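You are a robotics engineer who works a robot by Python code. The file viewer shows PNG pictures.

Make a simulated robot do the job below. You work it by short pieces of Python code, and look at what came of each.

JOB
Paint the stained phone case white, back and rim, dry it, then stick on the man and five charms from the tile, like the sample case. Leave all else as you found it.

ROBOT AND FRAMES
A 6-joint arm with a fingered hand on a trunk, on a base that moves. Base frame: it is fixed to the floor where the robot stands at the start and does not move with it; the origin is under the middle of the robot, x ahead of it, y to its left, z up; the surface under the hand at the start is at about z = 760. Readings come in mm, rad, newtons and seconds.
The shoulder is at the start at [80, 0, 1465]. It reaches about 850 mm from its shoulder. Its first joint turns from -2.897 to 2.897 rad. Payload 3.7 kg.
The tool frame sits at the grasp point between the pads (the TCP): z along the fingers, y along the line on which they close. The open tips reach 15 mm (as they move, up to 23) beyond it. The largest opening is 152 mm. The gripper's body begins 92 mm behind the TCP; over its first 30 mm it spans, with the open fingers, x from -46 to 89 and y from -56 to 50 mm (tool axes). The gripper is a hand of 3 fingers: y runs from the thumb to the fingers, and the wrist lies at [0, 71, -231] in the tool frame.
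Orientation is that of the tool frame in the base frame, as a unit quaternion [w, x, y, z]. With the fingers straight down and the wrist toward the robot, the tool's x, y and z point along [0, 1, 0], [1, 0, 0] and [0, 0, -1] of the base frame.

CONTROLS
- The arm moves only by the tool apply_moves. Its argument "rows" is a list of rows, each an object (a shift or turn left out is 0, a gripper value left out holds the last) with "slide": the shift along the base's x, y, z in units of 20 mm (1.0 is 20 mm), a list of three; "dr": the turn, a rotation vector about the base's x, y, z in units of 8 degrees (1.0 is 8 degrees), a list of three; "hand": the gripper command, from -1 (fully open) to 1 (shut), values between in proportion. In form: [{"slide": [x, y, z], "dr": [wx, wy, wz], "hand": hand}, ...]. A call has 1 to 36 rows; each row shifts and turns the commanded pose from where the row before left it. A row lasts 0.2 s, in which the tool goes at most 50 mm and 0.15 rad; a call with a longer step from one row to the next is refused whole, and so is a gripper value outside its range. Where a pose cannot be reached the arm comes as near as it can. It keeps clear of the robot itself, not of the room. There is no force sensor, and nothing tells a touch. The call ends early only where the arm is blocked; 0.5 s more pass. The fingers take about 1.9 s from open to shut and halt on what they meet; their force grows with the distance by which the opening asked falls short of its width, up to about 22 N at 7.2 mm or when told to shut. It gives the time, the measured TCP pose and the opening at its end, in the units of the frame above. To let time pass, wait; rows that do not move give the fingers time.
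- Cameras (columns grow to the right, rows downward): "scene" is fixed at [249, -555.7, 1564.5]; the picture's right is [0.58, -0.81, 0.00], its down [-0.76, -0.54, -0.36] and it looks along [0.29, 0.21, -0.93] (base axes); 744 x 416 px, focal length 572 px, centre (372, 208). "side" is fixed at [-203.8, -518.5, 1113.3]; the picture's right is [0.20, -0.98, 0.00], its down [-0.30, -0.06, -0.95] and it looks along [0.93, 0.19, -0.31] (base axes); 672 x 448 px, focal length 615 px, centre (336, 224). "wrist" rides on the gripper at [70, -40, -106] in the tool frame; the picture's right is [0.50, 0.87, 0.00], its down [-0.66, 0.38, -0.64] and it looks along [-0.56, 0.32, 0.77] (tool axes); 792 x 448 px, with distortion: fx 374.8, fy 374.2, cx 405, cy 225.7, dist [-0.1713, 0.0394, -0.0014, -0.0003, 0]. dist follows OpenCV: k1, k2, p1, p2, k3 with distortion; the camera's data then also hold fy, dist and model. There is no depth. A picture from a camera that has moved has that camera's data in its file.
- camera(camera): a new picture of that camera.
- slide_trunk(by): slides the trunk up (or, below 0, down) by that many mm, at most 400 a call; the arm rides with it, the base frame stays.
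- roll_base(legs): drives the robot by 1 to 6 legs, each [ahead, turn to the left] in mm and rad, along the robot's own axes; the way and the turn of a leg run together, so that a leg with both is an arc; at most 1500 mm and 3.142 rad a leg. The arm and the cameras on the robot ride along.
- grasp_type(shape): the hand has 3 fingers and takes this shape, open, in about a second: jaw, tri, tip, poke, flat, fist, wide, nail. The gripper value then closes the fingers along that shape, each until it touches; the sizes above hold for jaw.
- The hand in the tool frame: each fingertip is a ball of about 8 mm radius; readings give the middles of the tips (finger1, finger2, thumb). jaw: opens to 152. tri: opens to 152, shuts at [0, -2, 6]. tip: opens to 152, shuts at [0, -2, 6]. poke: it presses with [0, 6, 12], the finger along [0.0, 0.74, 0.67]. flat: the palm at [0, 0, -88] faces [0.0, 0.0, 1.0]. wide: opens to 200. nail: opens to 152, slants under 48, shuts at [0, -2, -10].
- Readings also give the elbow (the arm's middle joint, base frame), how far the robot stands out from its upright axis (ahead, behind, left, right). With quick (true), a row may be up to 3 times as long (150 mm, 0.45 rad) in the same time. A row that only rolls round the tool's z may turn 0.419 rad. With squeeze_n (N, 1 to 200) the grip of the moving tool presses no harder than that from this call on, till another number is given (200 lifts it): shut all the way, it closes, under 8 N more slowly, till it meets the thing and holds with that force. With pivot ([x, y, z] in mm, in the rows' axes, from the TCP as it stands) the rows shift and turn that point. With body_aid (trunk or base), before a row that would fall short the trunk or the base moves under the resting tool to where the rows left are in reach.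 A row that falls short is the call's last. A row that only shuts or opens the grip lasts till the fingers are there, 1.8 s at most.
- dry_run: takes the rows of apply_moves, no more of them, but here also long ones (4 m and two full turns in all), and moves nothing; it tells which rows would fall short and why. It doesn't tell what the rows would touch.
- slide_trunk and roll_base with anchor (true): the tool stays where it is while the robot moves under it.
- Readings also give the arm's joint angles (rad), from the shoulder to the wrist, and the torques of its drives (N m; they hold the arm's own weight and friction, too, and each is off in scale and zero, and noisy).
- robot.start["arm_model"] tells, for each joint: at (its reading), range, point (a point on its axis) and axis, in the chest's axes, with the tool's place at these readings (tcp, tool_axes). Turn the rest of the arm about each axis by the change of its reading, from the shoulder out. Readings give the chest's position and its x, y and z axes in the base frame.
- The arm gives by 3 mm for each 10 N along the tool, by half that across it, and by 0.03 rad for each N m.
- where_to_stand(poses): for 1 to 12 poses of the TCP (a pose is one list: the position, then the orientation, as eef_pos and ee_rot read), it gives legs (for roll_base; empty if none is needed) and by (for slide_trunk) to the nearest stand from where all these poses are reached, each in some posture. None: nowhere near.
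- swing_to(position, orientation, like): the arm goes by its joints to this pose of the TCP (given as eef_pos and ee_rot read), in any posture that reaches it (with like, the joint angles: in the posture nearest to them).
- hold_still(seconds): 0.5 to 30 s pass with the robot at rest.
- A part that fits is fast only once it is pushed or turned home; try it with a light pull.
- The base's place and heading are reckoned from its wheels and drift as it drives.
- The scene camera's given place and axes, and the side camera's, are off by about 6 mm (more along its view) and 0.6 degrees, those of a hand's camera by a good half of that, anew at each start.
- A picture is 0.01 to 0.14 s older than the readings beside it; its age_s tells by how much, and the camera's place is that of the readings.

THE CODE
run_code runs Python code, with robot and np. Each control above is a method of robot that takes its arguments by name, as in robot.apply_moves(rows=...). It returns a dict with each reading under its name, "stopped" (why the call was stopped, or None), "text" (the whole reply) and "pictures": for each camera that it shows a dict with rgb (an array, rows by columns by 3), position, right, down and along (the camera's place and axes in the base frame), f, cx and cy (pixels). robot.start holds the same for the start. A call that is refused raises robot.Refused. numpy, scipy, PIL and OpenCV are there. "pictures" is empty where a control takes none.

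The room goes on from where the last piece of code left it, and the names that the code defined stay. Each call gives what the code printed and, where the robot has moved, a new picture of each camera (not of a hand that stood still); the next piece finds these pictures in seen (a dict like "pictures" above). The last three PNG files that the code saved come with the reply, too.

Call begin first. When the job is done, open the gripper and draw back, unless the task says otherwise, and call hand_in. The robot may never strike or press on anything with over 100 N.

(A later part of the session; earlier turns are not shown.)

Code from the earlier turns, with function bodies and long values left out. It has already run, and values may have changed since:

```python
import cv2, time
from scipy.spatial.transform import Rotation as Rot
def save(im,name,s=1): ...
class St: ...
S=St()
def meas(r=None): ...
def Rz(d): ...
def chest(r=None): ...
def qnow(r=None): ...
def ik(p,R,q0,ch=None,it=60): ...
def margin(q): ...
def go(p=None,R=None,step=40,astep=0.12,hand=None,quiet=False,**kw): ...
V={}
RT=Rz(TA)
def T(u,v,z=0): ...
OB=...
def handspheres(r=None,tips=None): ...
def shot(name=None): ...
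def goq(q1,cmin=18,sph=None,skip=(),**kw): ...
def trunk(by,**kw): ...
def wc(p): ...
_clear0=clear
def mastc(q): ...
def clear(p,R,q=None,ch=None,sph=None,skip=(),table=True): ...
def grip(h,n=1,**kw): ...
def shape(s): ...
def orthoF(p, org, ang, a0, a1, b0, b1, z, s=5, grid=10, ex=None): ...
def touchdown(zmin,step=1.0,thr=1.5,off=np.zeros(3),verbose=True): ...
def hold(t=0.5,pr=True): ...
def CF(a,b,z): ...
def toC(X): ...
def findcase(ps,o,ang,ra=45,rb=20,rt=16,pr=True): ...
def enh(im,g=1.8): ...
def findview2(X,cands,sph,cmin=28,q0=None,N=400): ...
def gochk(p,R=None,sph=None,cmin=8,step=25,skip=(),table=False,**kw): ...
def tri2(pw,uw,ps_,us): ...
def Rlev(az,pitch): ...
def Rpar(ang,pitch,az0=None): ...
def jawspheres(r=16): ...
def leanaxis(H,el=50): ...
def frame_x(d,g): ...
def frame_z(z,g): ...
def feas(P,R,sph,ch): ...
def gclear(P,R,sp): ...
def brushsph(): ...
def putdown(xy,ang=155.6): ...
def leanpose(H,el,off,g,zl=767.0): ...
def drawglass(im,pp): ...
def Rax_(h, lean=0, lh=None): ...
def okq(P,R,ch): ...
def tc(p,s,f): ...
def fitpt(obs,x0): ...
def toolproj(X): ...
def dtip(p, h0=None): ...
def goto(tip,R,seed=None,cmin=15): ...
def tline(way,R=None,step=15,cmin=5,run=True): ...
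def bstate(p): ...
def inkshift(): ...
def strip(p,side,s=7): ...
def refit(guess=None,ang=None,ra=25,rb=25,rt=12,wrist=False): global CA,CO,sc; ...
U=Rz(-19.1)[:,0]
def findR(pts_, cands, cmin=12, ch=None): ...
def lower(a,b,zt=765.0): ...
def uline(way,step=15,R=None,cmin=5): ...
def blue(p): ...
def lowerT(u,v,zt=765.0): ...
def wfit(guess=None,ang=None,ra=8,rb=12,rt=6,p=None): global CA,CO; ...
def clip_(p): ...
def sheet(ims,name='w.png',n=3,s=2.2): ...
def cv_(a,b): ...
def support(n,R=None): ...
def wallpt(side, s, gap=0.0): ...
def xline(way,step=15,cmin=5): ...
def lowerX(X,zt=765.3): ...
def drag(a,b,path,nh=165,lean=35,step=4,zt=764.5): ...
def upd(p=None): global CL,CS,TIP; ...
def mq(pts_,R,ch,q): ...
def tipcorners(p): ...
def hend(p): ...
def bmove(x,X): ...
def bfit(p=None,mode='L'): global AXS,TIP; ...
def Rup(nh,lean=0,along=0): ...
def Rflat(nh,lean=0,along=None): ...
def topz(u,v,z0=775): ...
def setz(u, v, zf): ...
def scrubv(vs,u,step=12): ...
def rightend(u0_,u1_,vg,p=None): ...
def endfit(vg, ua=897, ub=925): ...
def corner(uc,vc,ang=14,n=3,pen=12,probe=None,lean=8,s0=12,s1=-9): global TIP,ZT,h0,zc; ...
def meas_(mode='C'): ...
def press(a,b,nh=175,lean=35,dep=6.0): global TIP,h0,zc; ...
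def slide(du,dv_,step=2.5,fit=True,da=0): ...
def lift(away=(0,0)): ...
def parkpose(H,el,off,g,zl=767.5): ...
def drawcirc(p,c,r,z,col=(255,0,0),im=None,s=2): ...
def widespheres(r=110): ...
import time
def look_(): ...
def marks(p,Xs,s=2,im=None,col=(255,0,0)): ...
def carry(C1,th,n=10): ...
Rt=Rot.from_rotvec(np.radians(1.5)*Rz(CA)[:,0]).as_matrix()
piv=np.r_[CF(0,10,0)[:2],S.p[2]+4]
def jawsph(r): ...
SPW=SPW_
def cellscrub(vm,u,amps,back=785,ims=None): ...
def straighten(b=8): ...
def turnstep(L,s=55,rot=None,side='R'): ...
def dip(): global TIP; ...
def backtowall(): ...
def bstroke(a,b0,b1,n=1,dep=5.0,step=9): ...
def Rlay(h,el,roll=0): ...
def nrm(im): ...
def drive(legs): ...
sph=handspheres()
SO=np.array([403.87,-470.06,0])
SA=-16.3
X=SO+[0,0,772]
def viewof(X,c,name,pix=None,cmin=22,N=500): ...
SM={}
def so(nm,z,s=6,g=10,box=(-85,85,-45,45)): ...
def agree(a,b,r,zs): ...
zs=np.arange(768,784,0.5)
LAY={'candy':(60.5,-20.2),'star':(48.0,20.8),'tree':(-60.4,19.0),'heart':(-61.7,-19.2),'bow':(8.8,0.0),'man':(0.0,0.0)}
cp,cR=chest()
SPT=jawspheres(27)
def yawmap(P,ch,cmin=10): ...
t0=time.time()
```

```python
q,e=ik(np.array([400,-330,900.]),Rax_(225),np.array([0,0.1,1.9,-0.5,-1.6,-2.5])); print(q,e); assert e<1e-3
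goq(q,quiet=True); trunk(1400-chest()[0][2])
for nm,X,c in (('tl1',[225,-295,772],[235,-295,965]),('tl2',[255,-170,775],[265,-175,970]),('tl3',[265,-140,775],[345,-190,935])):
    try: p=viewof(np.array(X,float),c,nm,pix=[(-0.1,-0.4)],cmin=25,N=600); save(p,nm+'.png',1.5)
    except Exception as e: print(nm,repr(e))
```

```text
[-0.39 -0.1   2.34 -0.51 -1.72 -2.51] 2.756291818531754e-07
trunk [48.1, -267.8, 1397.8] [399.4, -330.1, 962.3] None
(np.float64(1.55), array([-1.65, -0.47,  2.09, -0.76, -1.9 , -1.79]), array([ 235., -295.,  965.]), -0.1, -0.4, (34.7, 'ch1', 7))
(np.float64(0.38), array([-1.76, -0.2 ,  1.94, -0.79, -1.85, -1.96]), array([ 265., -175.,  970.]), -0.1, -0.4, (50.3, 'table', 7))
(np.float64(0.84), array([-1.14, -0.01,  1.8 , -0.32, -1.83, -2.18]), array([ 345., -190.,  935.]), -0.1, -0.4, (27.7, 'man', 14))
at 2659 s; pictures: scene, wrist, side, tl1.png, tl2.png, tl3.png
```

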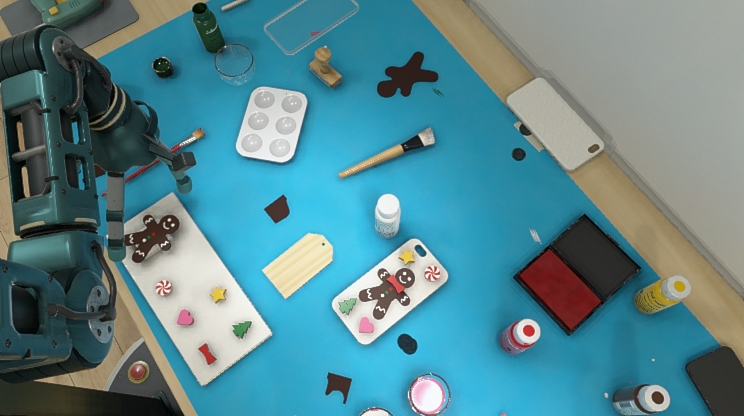

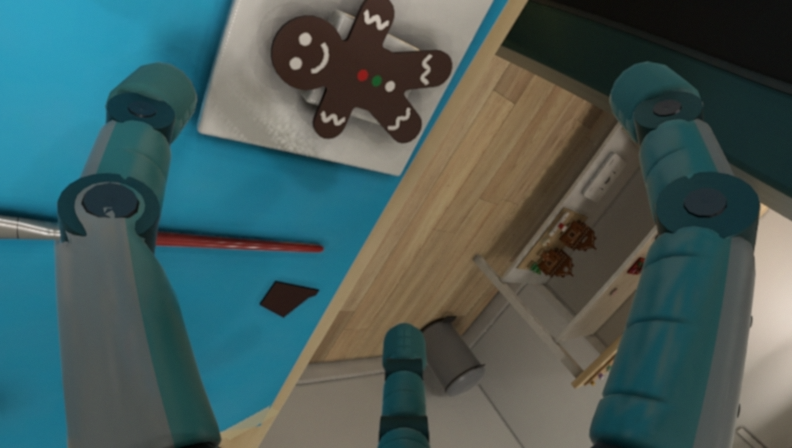

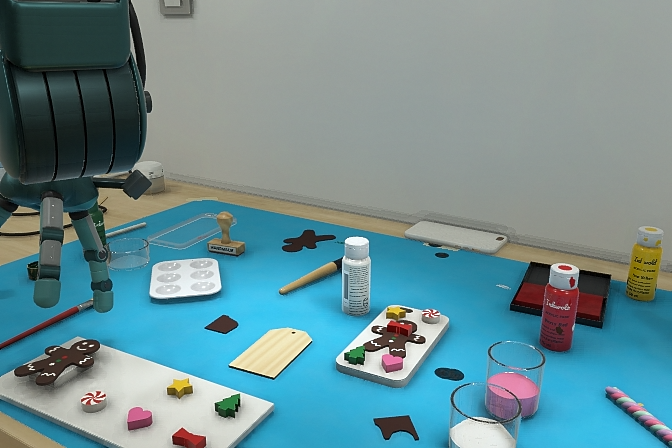

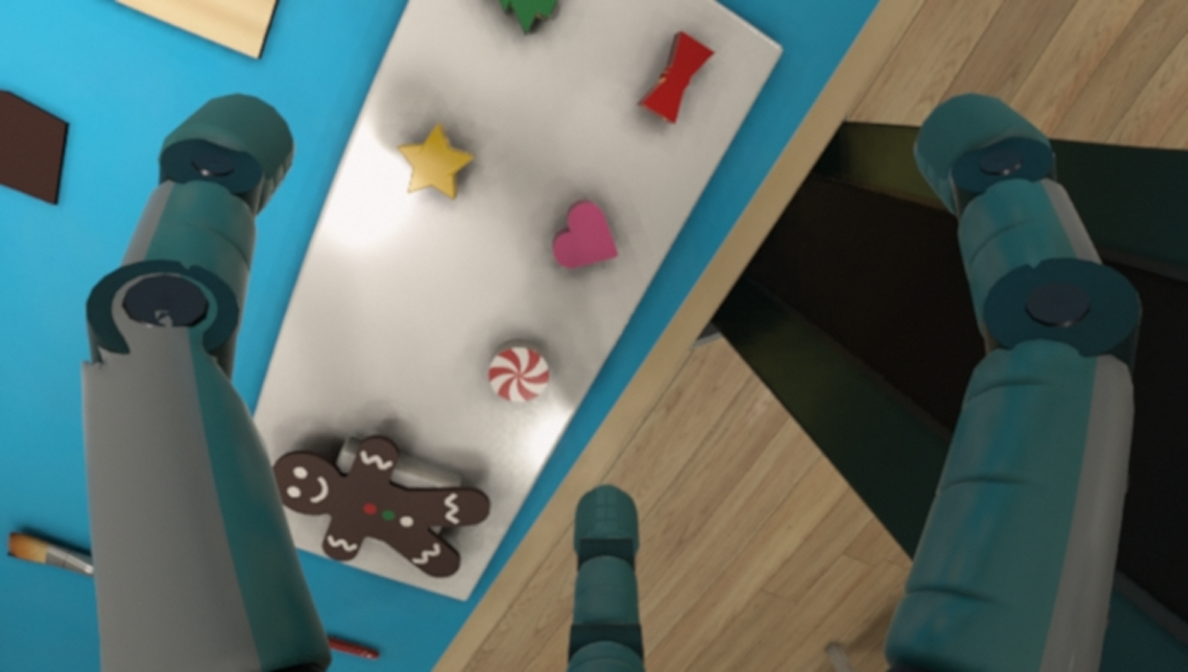

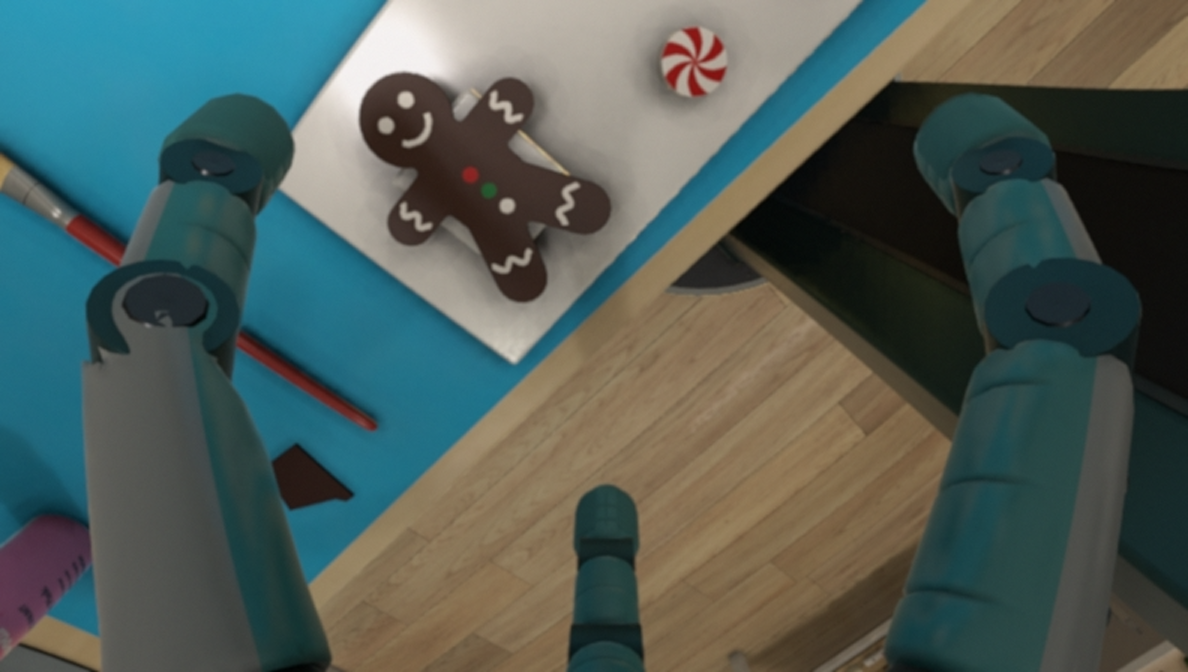

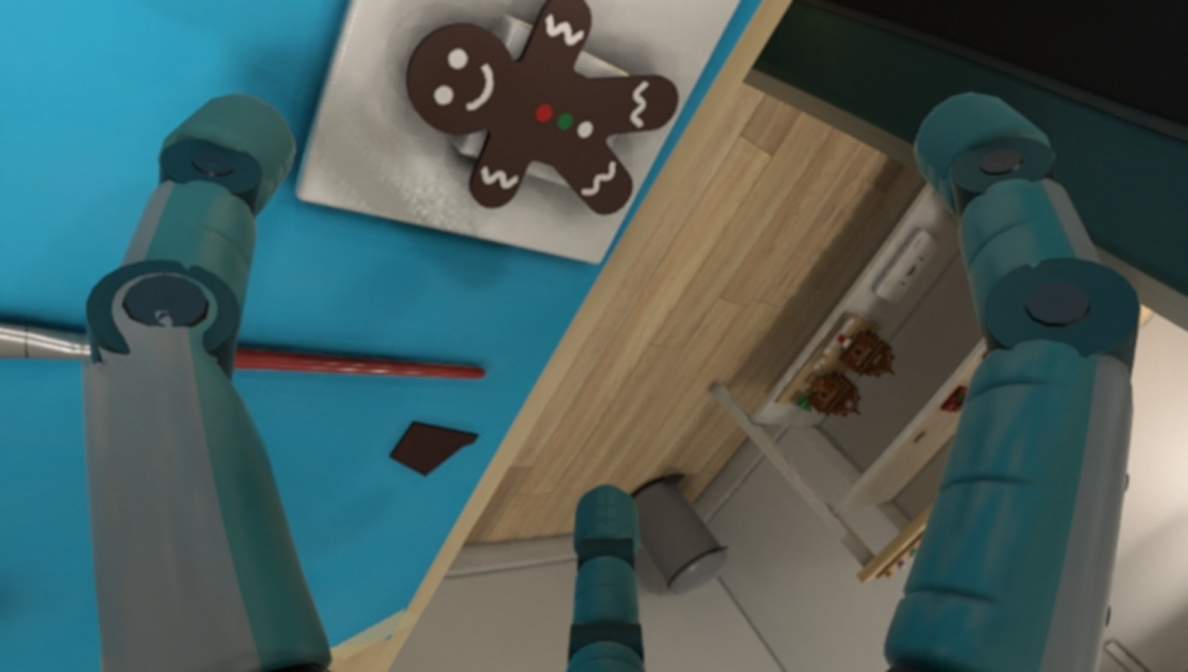

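```python
from scipy.optimize import minimize
def sym(h): h=np.array(h,float); return np.vstack([h,(h*[1,-1])[::-1]])
PG={}
PG['star']=np.array([[(12.7 if k%2==0 else 6.0)*np.cos(k*np.pi/5),(12.7 if k%2==0 else 6.0)*np.sin(k*np.pi/5)] for k in range(10)])
PG['tree']=sym([(14,0),(5.3,5.6),(5.3,3.6),(-2.3,8.9),(-2.3,6.0),(-10.1,11.5),(-10.1,4.4),(-14,4.4)])
PG['bow']=sym([(4.0,0),(4.2,2.5),(6.4,13.2),(-6.4,13.2),(-4.2,2.5),(-4.0,0)])
PG['candy']=11*np.c_[np.cos(np.linspace(0,2*np.pi,30)),np.sin(np.linspace(0,2*np.pi,30))]
def cmask(im,n):
    f=cv2.GaussianBlur(im.astype(np.float32),(0,0),0.8); r,g,b=f[...,0],f[...,1],f[...,2]; s=r+g+b+20; sg=lambda x:1/(1+np.exp(-np.clip(x,-30,30)))
    if n=='star': return sg(((r+g)/2-b)/s*60-60*0.13)*sg((r-g)/s*80+80*0.01)*sg(-(r-g)/s*80+80*0.2)
    if n=='tree': return sg((g-(r+b)/2)/s*60-60*0.085)*sg((g-b)/s*80-80*0.03)
    if n=='heart': return sg((r-g)/s*60-60*0.125)*sg((b-g)/s*100+0.5)
    if n=='bow': return sg((r-(g+b)/2)/s*50-50*0.22)
    if n=='candy': return sg((r-(g+b)/2)/s*50-50*0.17)
    if n=='man': return sg((r-g)/s*150-150*0.055)*sg((0.55*np.percentile(s,80)-s)/10)
def contour(m,s,box,org):
    cs,_=cv2.findContours(m.astype(np.uint8),cv2.RETR_EXTERNAL,cv2.CHAIN_APPROX_NONE); c=max(cs,key=cv2.contourArea); c=cv2.approxPolyDP(c,1.5,True)[:,0].astype(float)
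    return np.c_[box[1]-c[:,1]/s,box[3]-c[:,0]/s]-org
box=(-80,-44,-36,-3); im=so('sm3',777.5,8,0,box); PG['heart']=contour((im[...,0]>150)&(im[...,0]>im[...,1].astype(int)+55),8,box,np.array([-61.7,-19.0]))
box=(-46,44,-36,36); im=so('sm1',772.4,8,0,box).astype(int); m=((im.mean(2)<105)&(im[...,0]>im[...,1]+4)&(im[...,0]-im[...,2]<45))|(im[...,0]>im[...,1]+40)&(im[...,1]<im[...,2]+12)
m=cv2.morphologyEx(m.astype(np.uint8),cv2.MORPH_CLOSE,np.ones((9,9),np.uint8)); PG['man']=contour(m,8,box,np.zeros(2))
im=np.full((760,1500,3),255,np.uint8); x=130
for n,P in PG.items():
    x+=150 if n=='man' else 0
    cv2.polylines(im,[np.c_[x-P[:,1]*8,380-P[:,0]*8].astype(np.int32)],True,(0,0,0),1); cv2.circle(im,(x,380),3,(255,0,0),-1); x+=215
save(im,'o.png'); print({n:(P.min(0),P.max(0)) for n,P in PG.items()})
```

```text
{'star': (array([-10.27, -12.08]), array([12.7 , 12.08])), 'tree': (array([-14. , -11.5]), array([14. , 11.5])), 'bow': (array([ -6.4, -13.2]), array([ 6.4, 13.2])), 'candy': (array([-10.94, -10.98]), array([11.  , 10.98])), 'heart': (array([-10.42, -11.75]), array([10.45, 11.62])), 'man': (array([-43.  , -32.88]), array([40.88, 32.5 ]))}
at 2659 s; pictures: o.png
```

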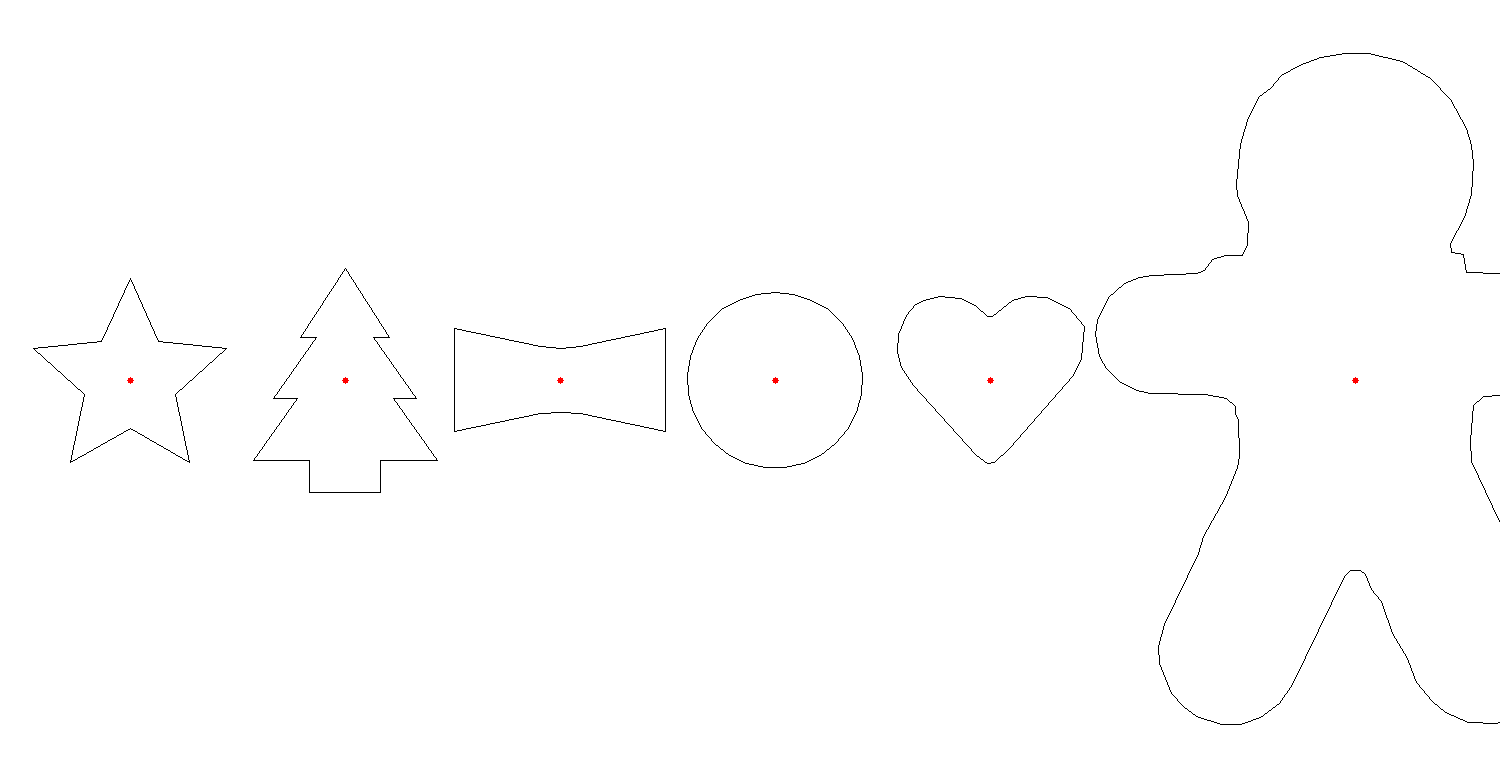

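```python
TH={'star':8,'tree':8,'heart':8,'bow':8,'candy':0,'man':3}
def pfit(p,n,xy,th,zt,rt=20,rxy=8,s=5,occl=True):
    r=float(np.abs(PG[n]).max())+rxy+10; im=orthoF(p,xy,0,-r,r,-r,r,zt,s,0); M=cmask(im,n).astype(np.float32); N=M.shape[0]
    f=im.astype(np.float32); teal=(f[...,1]>f[...,0]*1.25+4)&(f[...,2]>f[...,1]*0.85)&(f[...,2]<f[...,1]*1.12)
    Wt=(~(teal&occl)&(f.sum(2)>0)).astype(np.float32); c=np.array(p['position'])
    def px(X): return np.c_[(r-(X[:,1]-xy[1]))*s,(r-(X[:,0]-xy[0]))*s]
    def poly(x,z): X=PG[n]@Rz(x[2])[:2,:2].T+x[:2]; return px(c[:2]+(X-c[:2])*(c[2]-zt)/(c[2]-z))
    def rend(x):
        I=np.zeros((N,N),np.uint8)
        for z in np.linspace(zt-TH[n],zt,7 if TH[n] else 1): cv2.fillPoly(I,[np.round((poly(x,z))*16).astype(np.int32)],255,cv2.LINE_8,4)
        return cv2.GaussianBlur(I.astype(np.float32)/255,(0,0),2.0)
    G=Wt*(M-(0.25 if n=='candy' else 0.4)); k=int(rxy*s); best=[]
    for t in (np.arange(th-rt,th+rt+.1,3) if n!='candy' else [th]):
        Rr=rend(np.r_[xy[:2],t])[k:N-k,k:N-k]; C=cv2.matchTemplate(G,Rr,cv2.TM_CCORR); i,j=np.unravel_index(C.argmax(),C.shape); best.append((C.max(),xy[0]-(i-k)/s,xy[1]-(j-k)/s,t))
    x0=np.array(max(best)[1:]); sc_=np.array([1,1,3 if n!='man' else 1.])
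    res=minimize(lambda d:-(rend(x0+d*sc_)*G).sum(),np.zeros(3),method='Nelder-Mead',options=dict(initial_simplex=np.vstack([np.zeros(3),np.eye(3)*0.7]),xatol=0.03,fatol=0.05,maxfev=150))
    x=x0+res.x*sc_; x[2]=th if n=='candy' else x[2]; Rr=rend(x); iou=(Rr*M*Wt).sum()/((Rr+M-Rr*M)*Wt).sum()
    vis=im.copy(); cv2.polylines(vis,[np.round(poly(x,zt)*16).astype(np.int32)],True,(0,255,255),1,cv2.LINE_AA,4)
    return x,round(float(iou),2),cv2.resize(vis,(300,300))
ZS={'man':772.4,'bow':780.4,'star':777.5,'tree':777.5,'heart':777.5,'candy':777.5}
ims=[]; acc={n:[] for n in LAY}
for nm,(p,c,a) in SM.items():
    for n in LAY:
        x,iou,vis=pfit(p,n,(c+Rz(a)@[*LAY[n],0])[:2],a,ZS[n],rt=9,rxy=4); ab=Rz(a).T@(np.r_[x[:2],0]-c); acc[n].append(np.r_[ab[:2],x[2]-a,iou]); ims.append(vis)
for n in LAY: print(n,np.array(acc[n]).round(2).tolist())
sheet(ims,n=6,s=0.9)
```

```text
candy [[60.51, -20.28, 0.0, 0.42], [60.63, -20.11, 0.0, 0.42], [59.93, -20.0, 0.0, 0.41]]
star [[48.73, 21.16, 0.06, 0.84], [48.96, 21.03, -0.1, 0.87], [47.97, 21.23, -0.48, 0.75]]
tree [[-60.69, 19.34, 0.56, 0.87], [-60.09, 19.35, -0.3, 0.88], [-60.63, 19.44, -0.63, 0.86]]
heart [[-62.25, -19.33, -0.04, 0.91], [-61.47, -19.39, 3.39, 0.85], [-61.84, -18.93, 0.94, 0.9]]
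bow [[9.11, 0.34, -0.23, 0.77], [9.71, -0.18, 0.37, 0.85], [8.59, 0.44, 0.22, 0.83]]
man [[-0.05, -0.02, 0.26, 0.69], [-0.05, 0.02, -0.33, 0.76], [0.02, -0.03, -0.05, 0.71]]
at 2659 s; pictures: w.png
```

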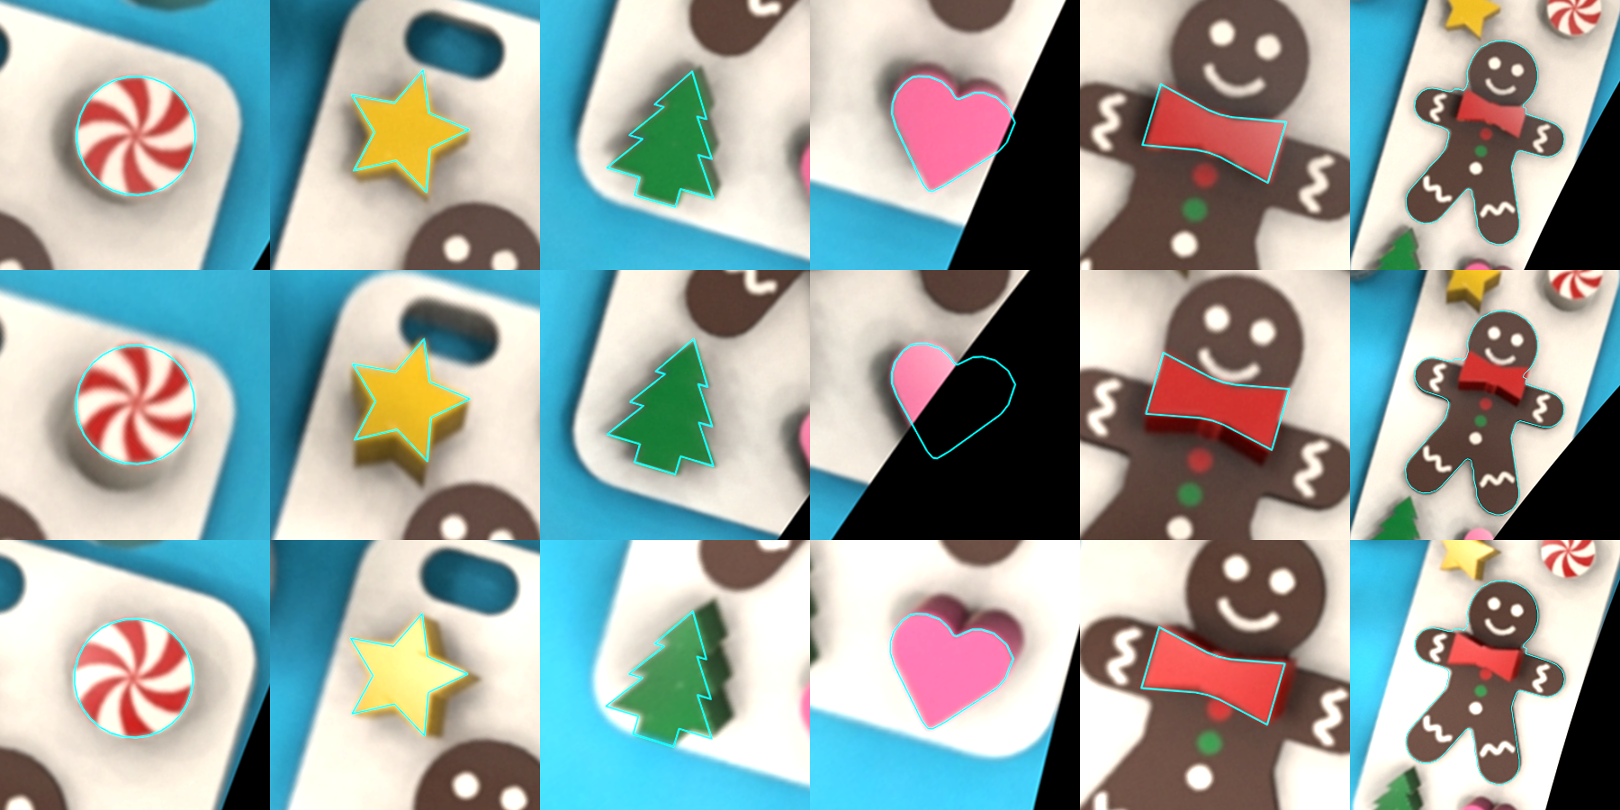

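```python
G0={'man':(268,-135,-19),'candy':(219,-211,0),'heart':(206,-263,-19),'star':(257,-278,-19),'tree':(240,-335,-19),'bow':(190,-320,-19)}
ims=[]
for n,(x,y,t) in G0.items():
    for nm in (('t1','tl1','tl2','tl3') if n=='man' else ('t1','tl1')):
        r_,iou,vis=pfit(wc(V[nm]),n,np.array([x,y],float),t,780 if n=='man' else 774,rt=36,rxy=9); print(n,nm,r_,iou); ims.append(vis)
sheet(ims,n=5,s=1.0)
```

```text
man t1 [ 271.02 -142.11  -17.44] 0.77
man tl1 [ 271.28 -143.12  -18.23] 0.75
man tl2 [ 269.76 -142.85  -17.23] 0.8
man tl3 [ 269.45 -141.53  -17.37] 0.82
candy t1 [ 220.42 -206.09    0.  ] 0.44
candy tl1 [ 221.09 -206.93    0.  ] 0.27
heart t1 [ 203.18 -259.46  -16.93] 0.92
heart tl1 [ 203.82 -259.28  -17.59] 0.92
star t1 [ 257.88 -276.58  -17.5 ] 0.85
star tl1 [ 258.05 -276.38  -17.16] 0.79
tree t1 [ 242.04 -335.13  -16.25] 0.85
tree tl1 [ 242.15 -334.76  -15.57] 0.81
bow t1 [ 185.81 -317.21  -18.73] 0.62
bow tl1 [ 186.02 -317.53  -16.83] 0.81
at 2659 s; pictures: w.png
```

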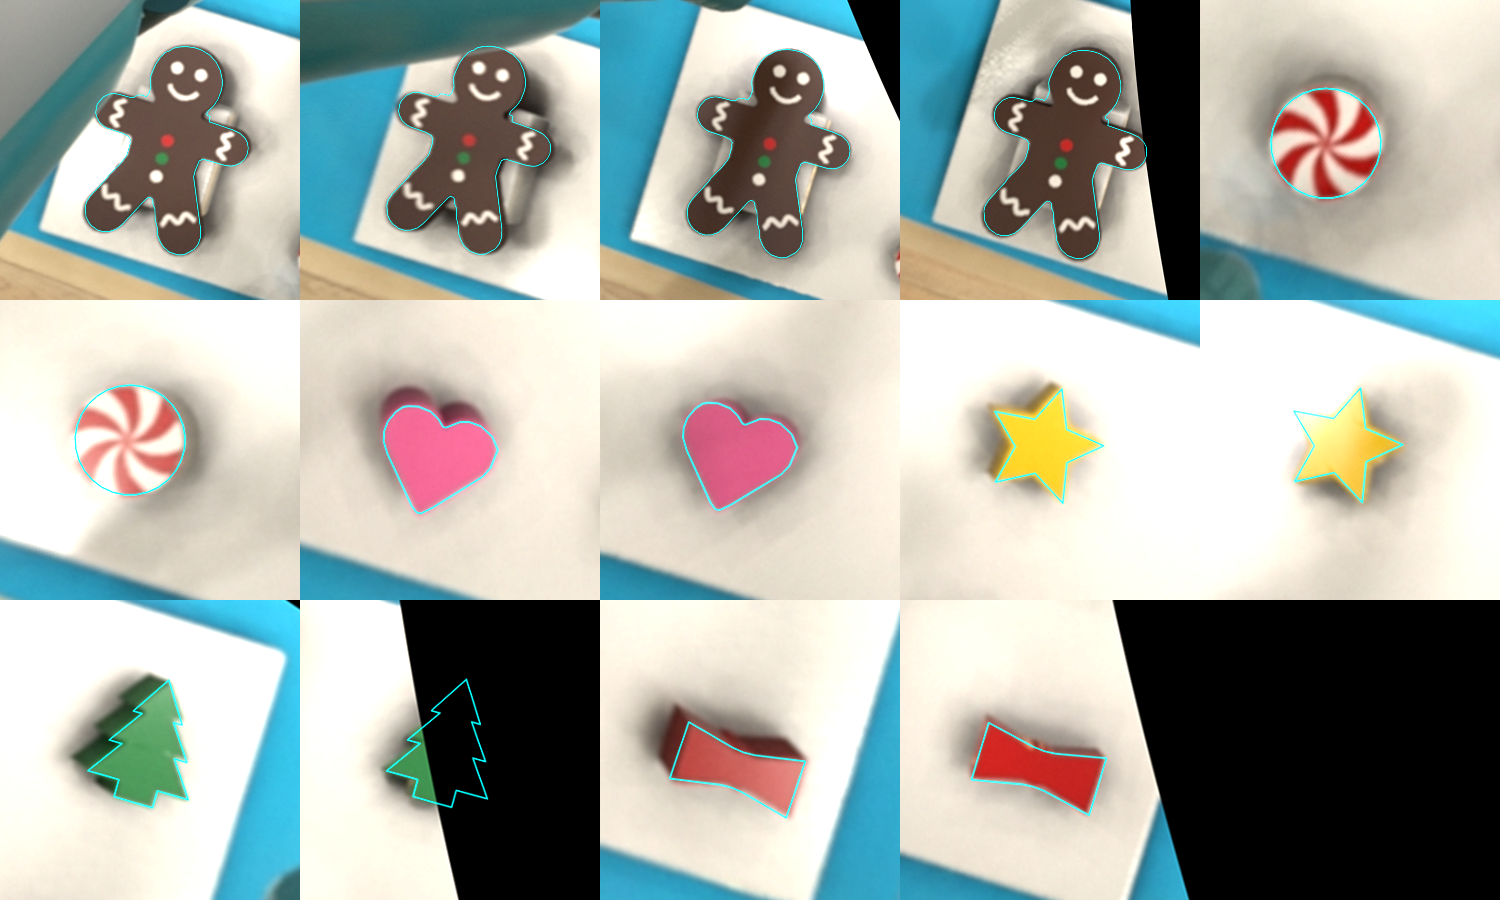

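```python
LAY={'candy':(60.4,-20.1),'star':(48.6,21.1),'tree':(-60.5,19.4),'heart':(-62.0,-19.2),'bow':(9.1,0.2),'man':(0.0,0.0)}
TP={'man':(270.2,-142.4,-17.4),'candy':(220.6,-206.4,-17),'heart':(203.6,-259.3,-17.2),'star':(258,-276.5,-17.3),'tree':(242.1,-335,-16.5),'bow':(186,-317.4,-17.2)}
go(S.p+[0,0,40],quiet=True)
q,e=ik(T(640,-215,965),Rax_(200),np.array([-0.24,0.37,1.76,-0.75,-1.6,-1.9])); print(q,e); assert e<1e-3
goq(q,quiet=True)
b=np.r_[S.last['robot x, y, heading'][:2],0]@RT; print(b)
drive([[222-b[0],0]])
```

```text
[-0.2   0.35  1.78 -0.61 -1.72 -2.27] 4.4868773679552625e-06
[ 138.03 -235.71    0.  ]
base [124.7, -292.6, -0.33] [ 213.58 -235.69] None [616.5, -438.9, 964.2]
at 2665 s; pictures: scene, wrist, side
```

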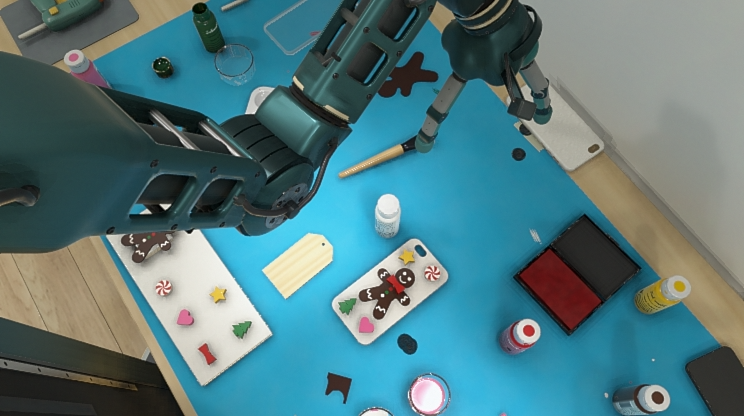

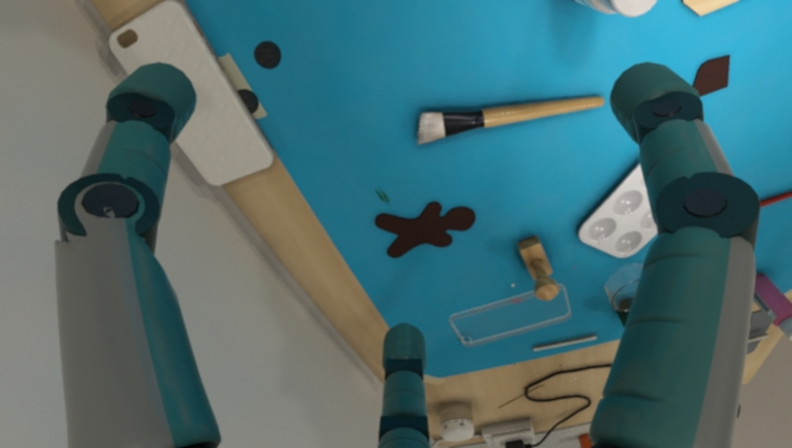

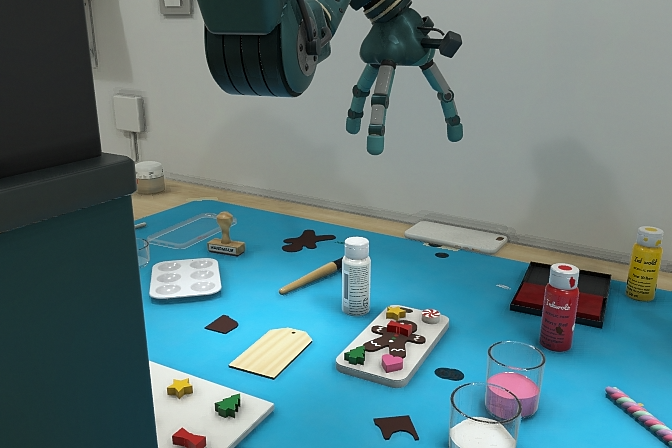

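```python
cp,cR=chest(); ZC=1232; ch=(np.r_[cp[:2],ZC],cR); dz=cp[2]-ZC
RW=Rax_(190.2)
q0,e0=ik(T(853,-249,760),RW,np.array([-0.18,0.75,0.83,-0.67,-1.36,-1.84]),ch); print(q0,e0)
q,e=ik(T(848,-249,815),RW,q0,ch); print(q,e); assert e<1e-3 and e0<1e-3
goq(q,quiet=True); shape('wide'); S.hand=-1; hold(1.0)
print(clear(S.p-[0,0,dz],S.R,qnow(),ch=ch,sph=SPW)); trunk(-dz)
while S.last['t']<2960: hold(30,False)
p=shot('wq0'); save(enh(orthoF(wc(p),T(0,-249,0),-19.1,850,965,-100,100,769.5,5),1.3),'o.png')
```

```text
[-0.09  0.74  0.92 -0.64 -1.38 -1.95] 4.935046852490007e-06
[-0.09  0.73  1.15 -0.63 -1.55 -2.08] 7.817568271517337e-06
wide 195.8 [[93.9, 53.7, -8.3], [-94.2, 54.6, -7.3], [-0.3, -107.6, -9.5]]
hold 2668.5 198.0 [[93.8, 53.4, -9.7], [-94.9, 55.1, -9.1], [0.3, -108.6, -10.3]] [718.6, -511.5, 983.6] [0.52, 16.18, -0.05, 5.09, -0.58, 0.31, -0.06]
(36.9, 'wall', 7)
trunk [127.0, -294.3, 1232.5] [717.5, -511.0, 816.1] None
at 2971 s; pictures: scene, wrist, side, o.png
```

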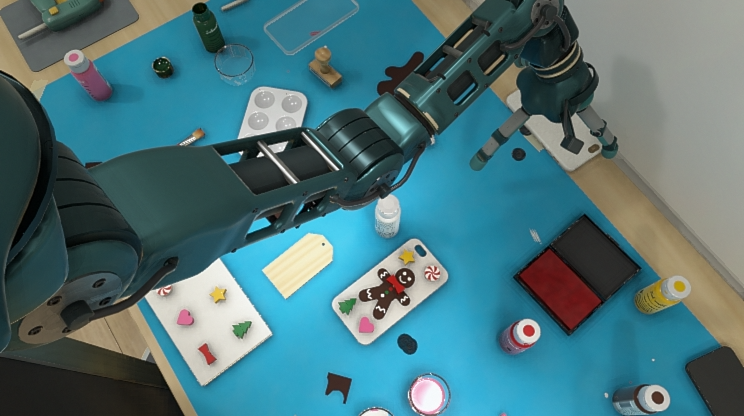

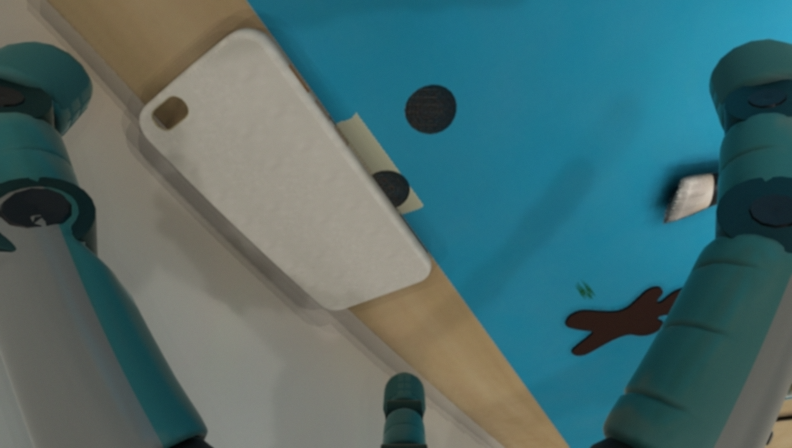

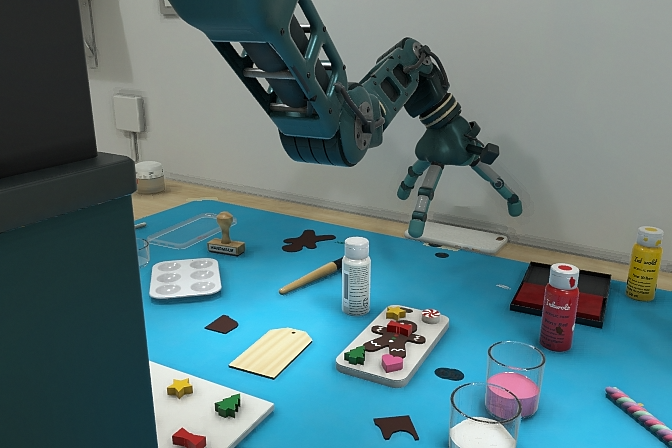

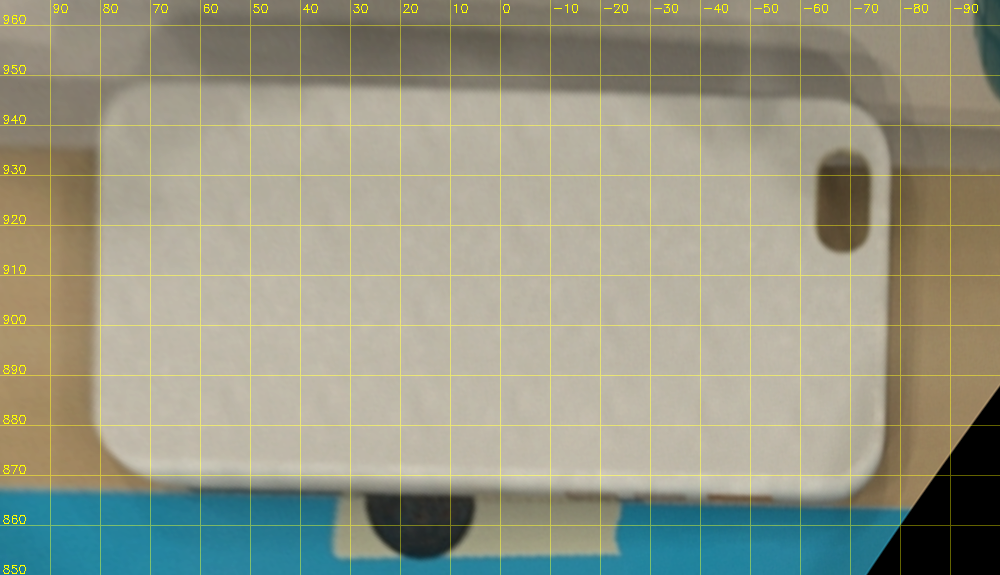

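```python
CO=T(907.5,-247.5,0); CA=249.6
RW=Rax_(CA-60); P=CF(0,-61,0)
gochk(P+[0,0,790],RW,sph=SPW,cmin=10); gochk(P+[0,0,775],sph=SPW,step=8)
pm,Rm=meas(S.last); ft=pm+np.array(S.last['fingertips'])@Rm.T; ft=np.array([toC(f) for f in ft]); print(ft)
assert abs(ft[1,0]+ft[2,0])<6
go(np.r_[S.p[:2],767],step=4,quiet=True); grip(-0.92,squeeze_n=4); hold(0.6,False)
go(np.r_[S.p[:2],763],step=2,quiet=True)
grip(-0.82); hold(0.8,False); grip(-0.76,squeeze_n=6); hold(1.0)
p0=shot(); go(S.p+[0,0,14],step=3.5,quiet=True); hold(0.6)
p=shot(); save(enh(np.vstack([p0['rgb'],p['rgb']]),1.4),'w.png',1.3)
```

```text
[[   1.85 -168.34  784.48]
 [ -93.09   -5.25  783.57]
 [  96.27   -6.87  784.25]]
-0.92 gap 191.3 [[90.7, 52.6, -6.0], [-89.2, 51.3, -6.1], [-0.2, -104.2, -6.2]] [717.8, -510.7, 768.0]
-0.82 gap 184.4 [[84.5, 48.2, -3.5], [-87.3, 50.3, -5.2], [-0.2, -99.3, -3.5]] [718.7, -511.6, 763.4]
-0.76 gap 183.6 [[83.4, 47.6, -2.2], [-87.3, 50.3, -5.2], [0.4, -99.0, -2.7]] [718.8, -511.5, 763.8]
hold 2979.8 182.5 [[84.2, 48.2, -2.2], [-87.3, 50.0, -3.3], [0.4, -99.0, -2.7]] [718.9, -511.6, 763.9] [0.73, 13.63, -0.05, 4.26, -0.36, -0.16, -0.22]
hold 2981.7 182.3 [[79.1, 45.4, 0.6], [-86.4, 49.6, -4.5], [0.4, -99.0, -2.7]] [718.9, -510.4, 777.0] [0.52, 16.42, -0.07, 5.19, -0.6, 0.29, -0.05]
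at 2982 s; pictures: scene, wrist, side, w.png
```

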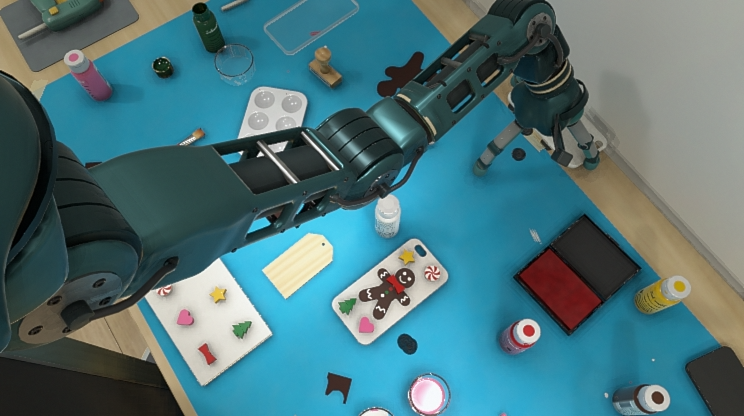

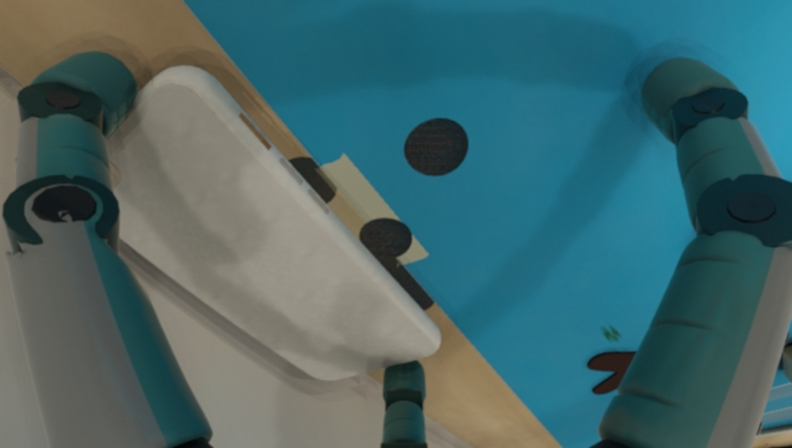

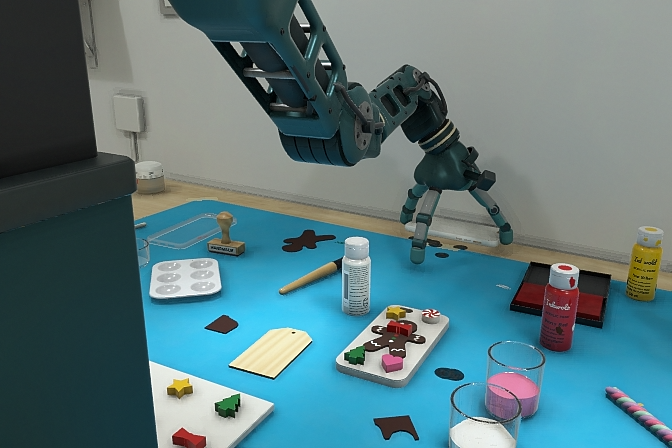

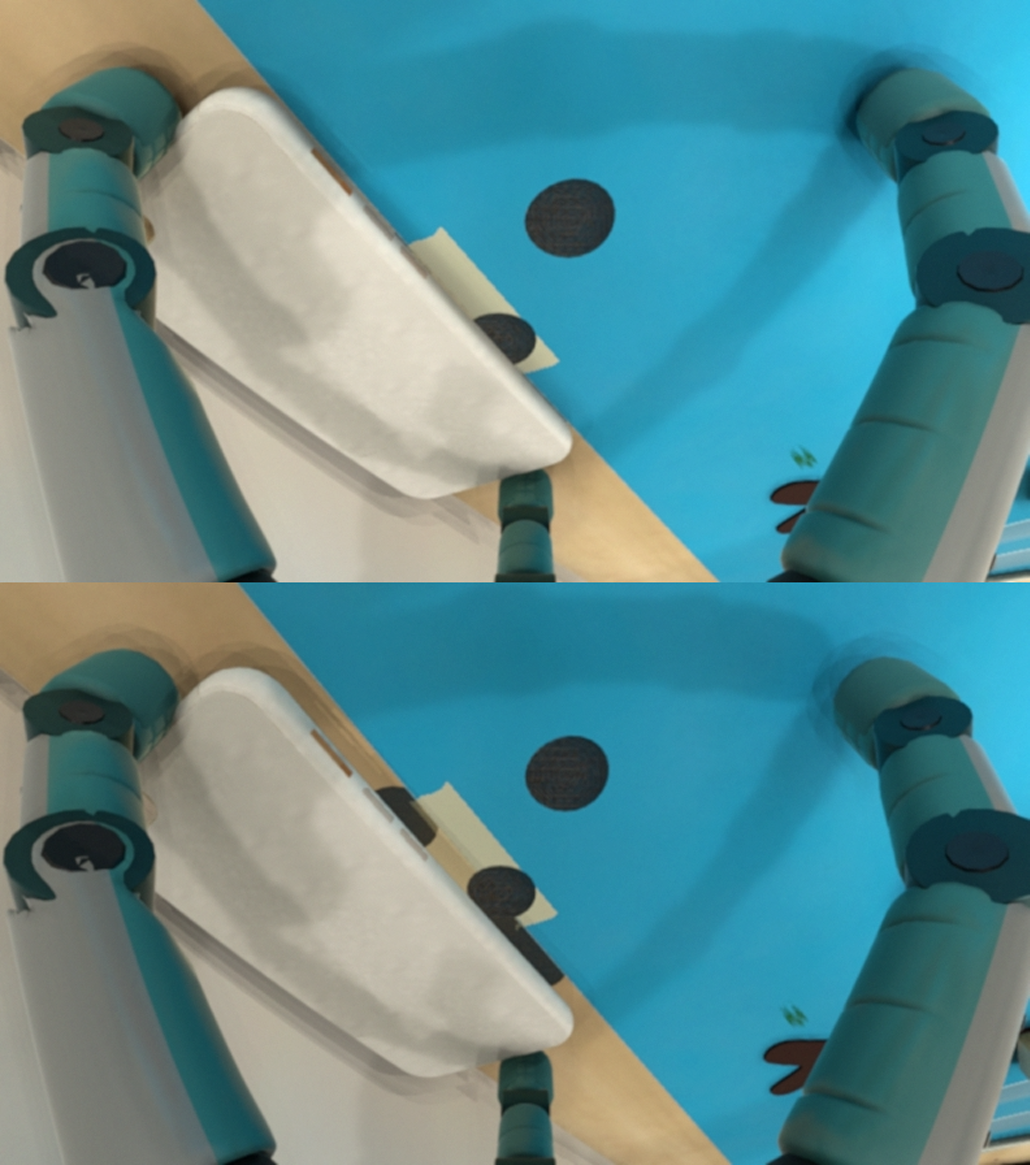

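```python
off=S.R.T@(CO-np.r_[S.p[:2],0])
carry(T(858,-246,0),0,5); carry(T(800,-243,0),34,12)
CO=T(800,-243,0); CA+=34
Rt=Rot.from_rotvec(-np.radians(1.5)*Rz(CA)[:,0]).as_matrix()
piv=np.r_[CF(0,-10,0)[:2],S.p[2]+4]
print('third finger rises by',(Rt@(S.R@[79,45,0]))[2])
go(piv+Rt@(S.p-piv),Rt@S.R,quiet=True)
go(np.r_[S.p[:2],769],step=4,quiet=True); print(touchdown(764.5,1.0,1.2))
grip(-1); hold(0.8)
go(S.p+[0,0,55],step=12,quiet=True)
p=shot('wq5'); wfit(p=p); print(qnow())
```

```text
True (0.4327072839451864, array([-0.11,  0.56,  1.33, -0.64, -1.57, -2.06])) (42.6, 'brush2', 0)
True (0.2706437950409115, array([ 0.02,  0.32,  1.72, -0.29, -1.41, -2.73])) (4.3, 'brush2', 7)
Traceback (most recent call last):
  File "code283", line 2, in <module>
    carry(T(858,-246,0),0,5); carry(T(800,-243,0),34,12)
                              ~~~~~^^^^^^^^^^^^^^^^^^^^^
  File "code220", line 7, in carry
    ok,i=check(ps); c=pclear(ps,sph=SPW,table=False); print(ok,i,c); assert ok and c[0]>8
                                                                            ^^^^^^^^^^^^^
AssertionError
at 2983 s; pictures: scene, wrist, side
```

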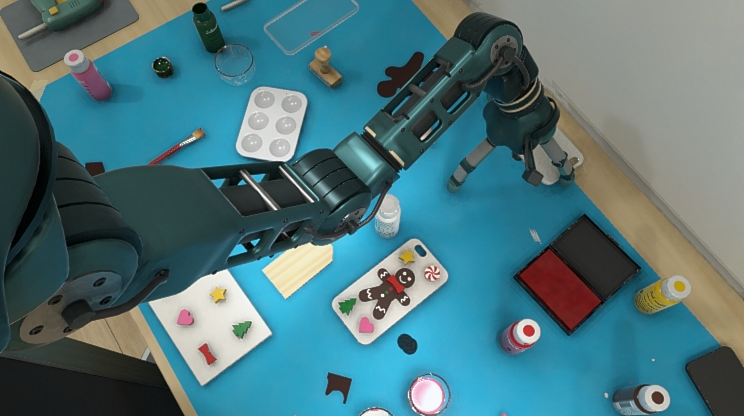

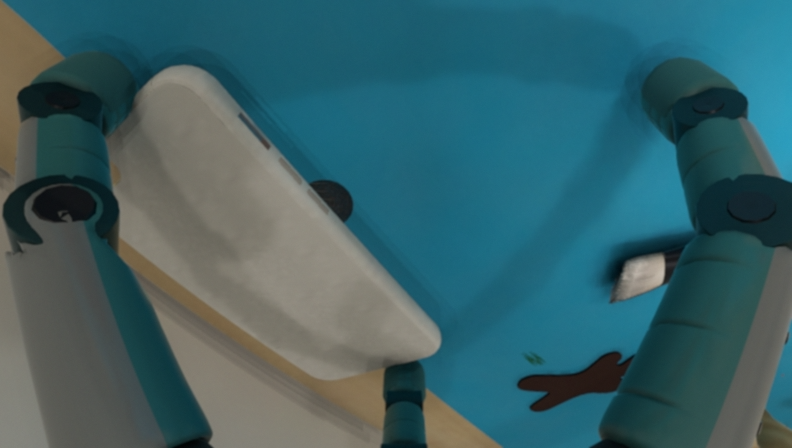

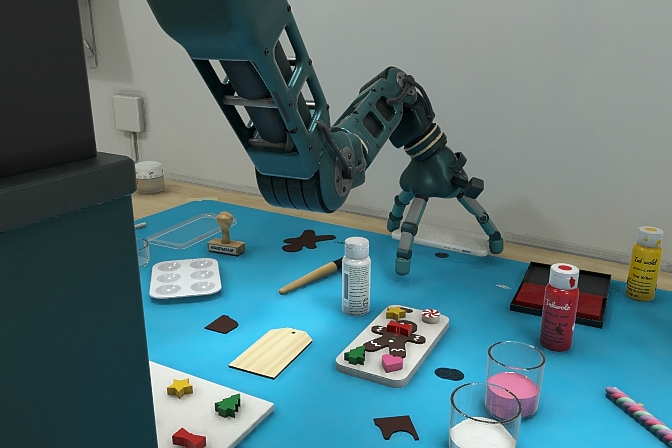

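```python
OB.pop('brush1'); OB.pop('brush2')
for k,s_ in enumerate(np.linspace(0,160,7)): OB[f'br{k}']=(*(np.array([503,-303.])+s_*Rz(-28.6)[:2,0]),15 if k<5 else 20,774)
carry(T(803,-256,0),34,12)
CO=T(803,-256,0); CA+=34
Rt=Rot.from_rotvec(-np.radians(1.5)*Rz(CA)[:,0]).as_matrix()
piv=np.r_[CF(0,-10,0)[:2],S.p[2]+4]
rise=(Rt@(S.R@[79,45,0]))[2]; print('third finger rises by',rise); assert rise>0
go(piv+Rt@(S.p-piv),Rt@S.R,quiet=True)
go(np.r_[S.p[:2],769],step=4,quiet=True); print(touchdown(764.5,1.0,1.2))
grip(-1); hold(0.8)
go(S.p+[0,0,55],step=12,quiet=True)
p=shot('wq5'); wfit(p=p); print(qnow())
```

```text
True (0.24354991115074887, array([ 0.05,  0.33,  1.71, -0.27, -1.39, -2.76])) (9.5, 'br6', 7)
third finger rises by 2.3799036129525946
z 768.0 meas 770.2 fk 768.6 F -0.09 [ 0.56 11.48  5.45 -0.29  0.57 -0.05]
z 767.0 meas 767.7 fk 768.9 F 0.06 [ 0.35 11.52  5.38 -0.3   0.56 -0.06]
z 766.0 meas 768.3 fk 767.9 F -0.30 [ 0.45 11.69  5.57 -0.32  0.54 -0.05]
z 765.0 meas 766.9 fk 766.1 F 2.25 [ 0.59 11.51  4.6  -0.16  0.37 -0.14]
True
-1 gap 200.0 [[94.5, 53.5, -8.2], [-94.1, 55.0, -9.4], [-0.1, -108.7, -12.3]] [613.7, -520.5, 766.4]
hold 2993.0 200.0 [[94.1, 54.7, -8.2], [-94.1, 55.0, -9.4], [-0.1, -108.7, -12.3]] [613.7, -520.6, 766.4] [0.49, 11.6, 0.01, 5.31, -0.32, 0.54, -0.07]
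case uv [ 804.41 -254.31] 283.7
[ 0.04  0.39  1.79 -0.29 -1.55 -2.8 ]
at 2994 s; pictures: scene, wrist, side
```

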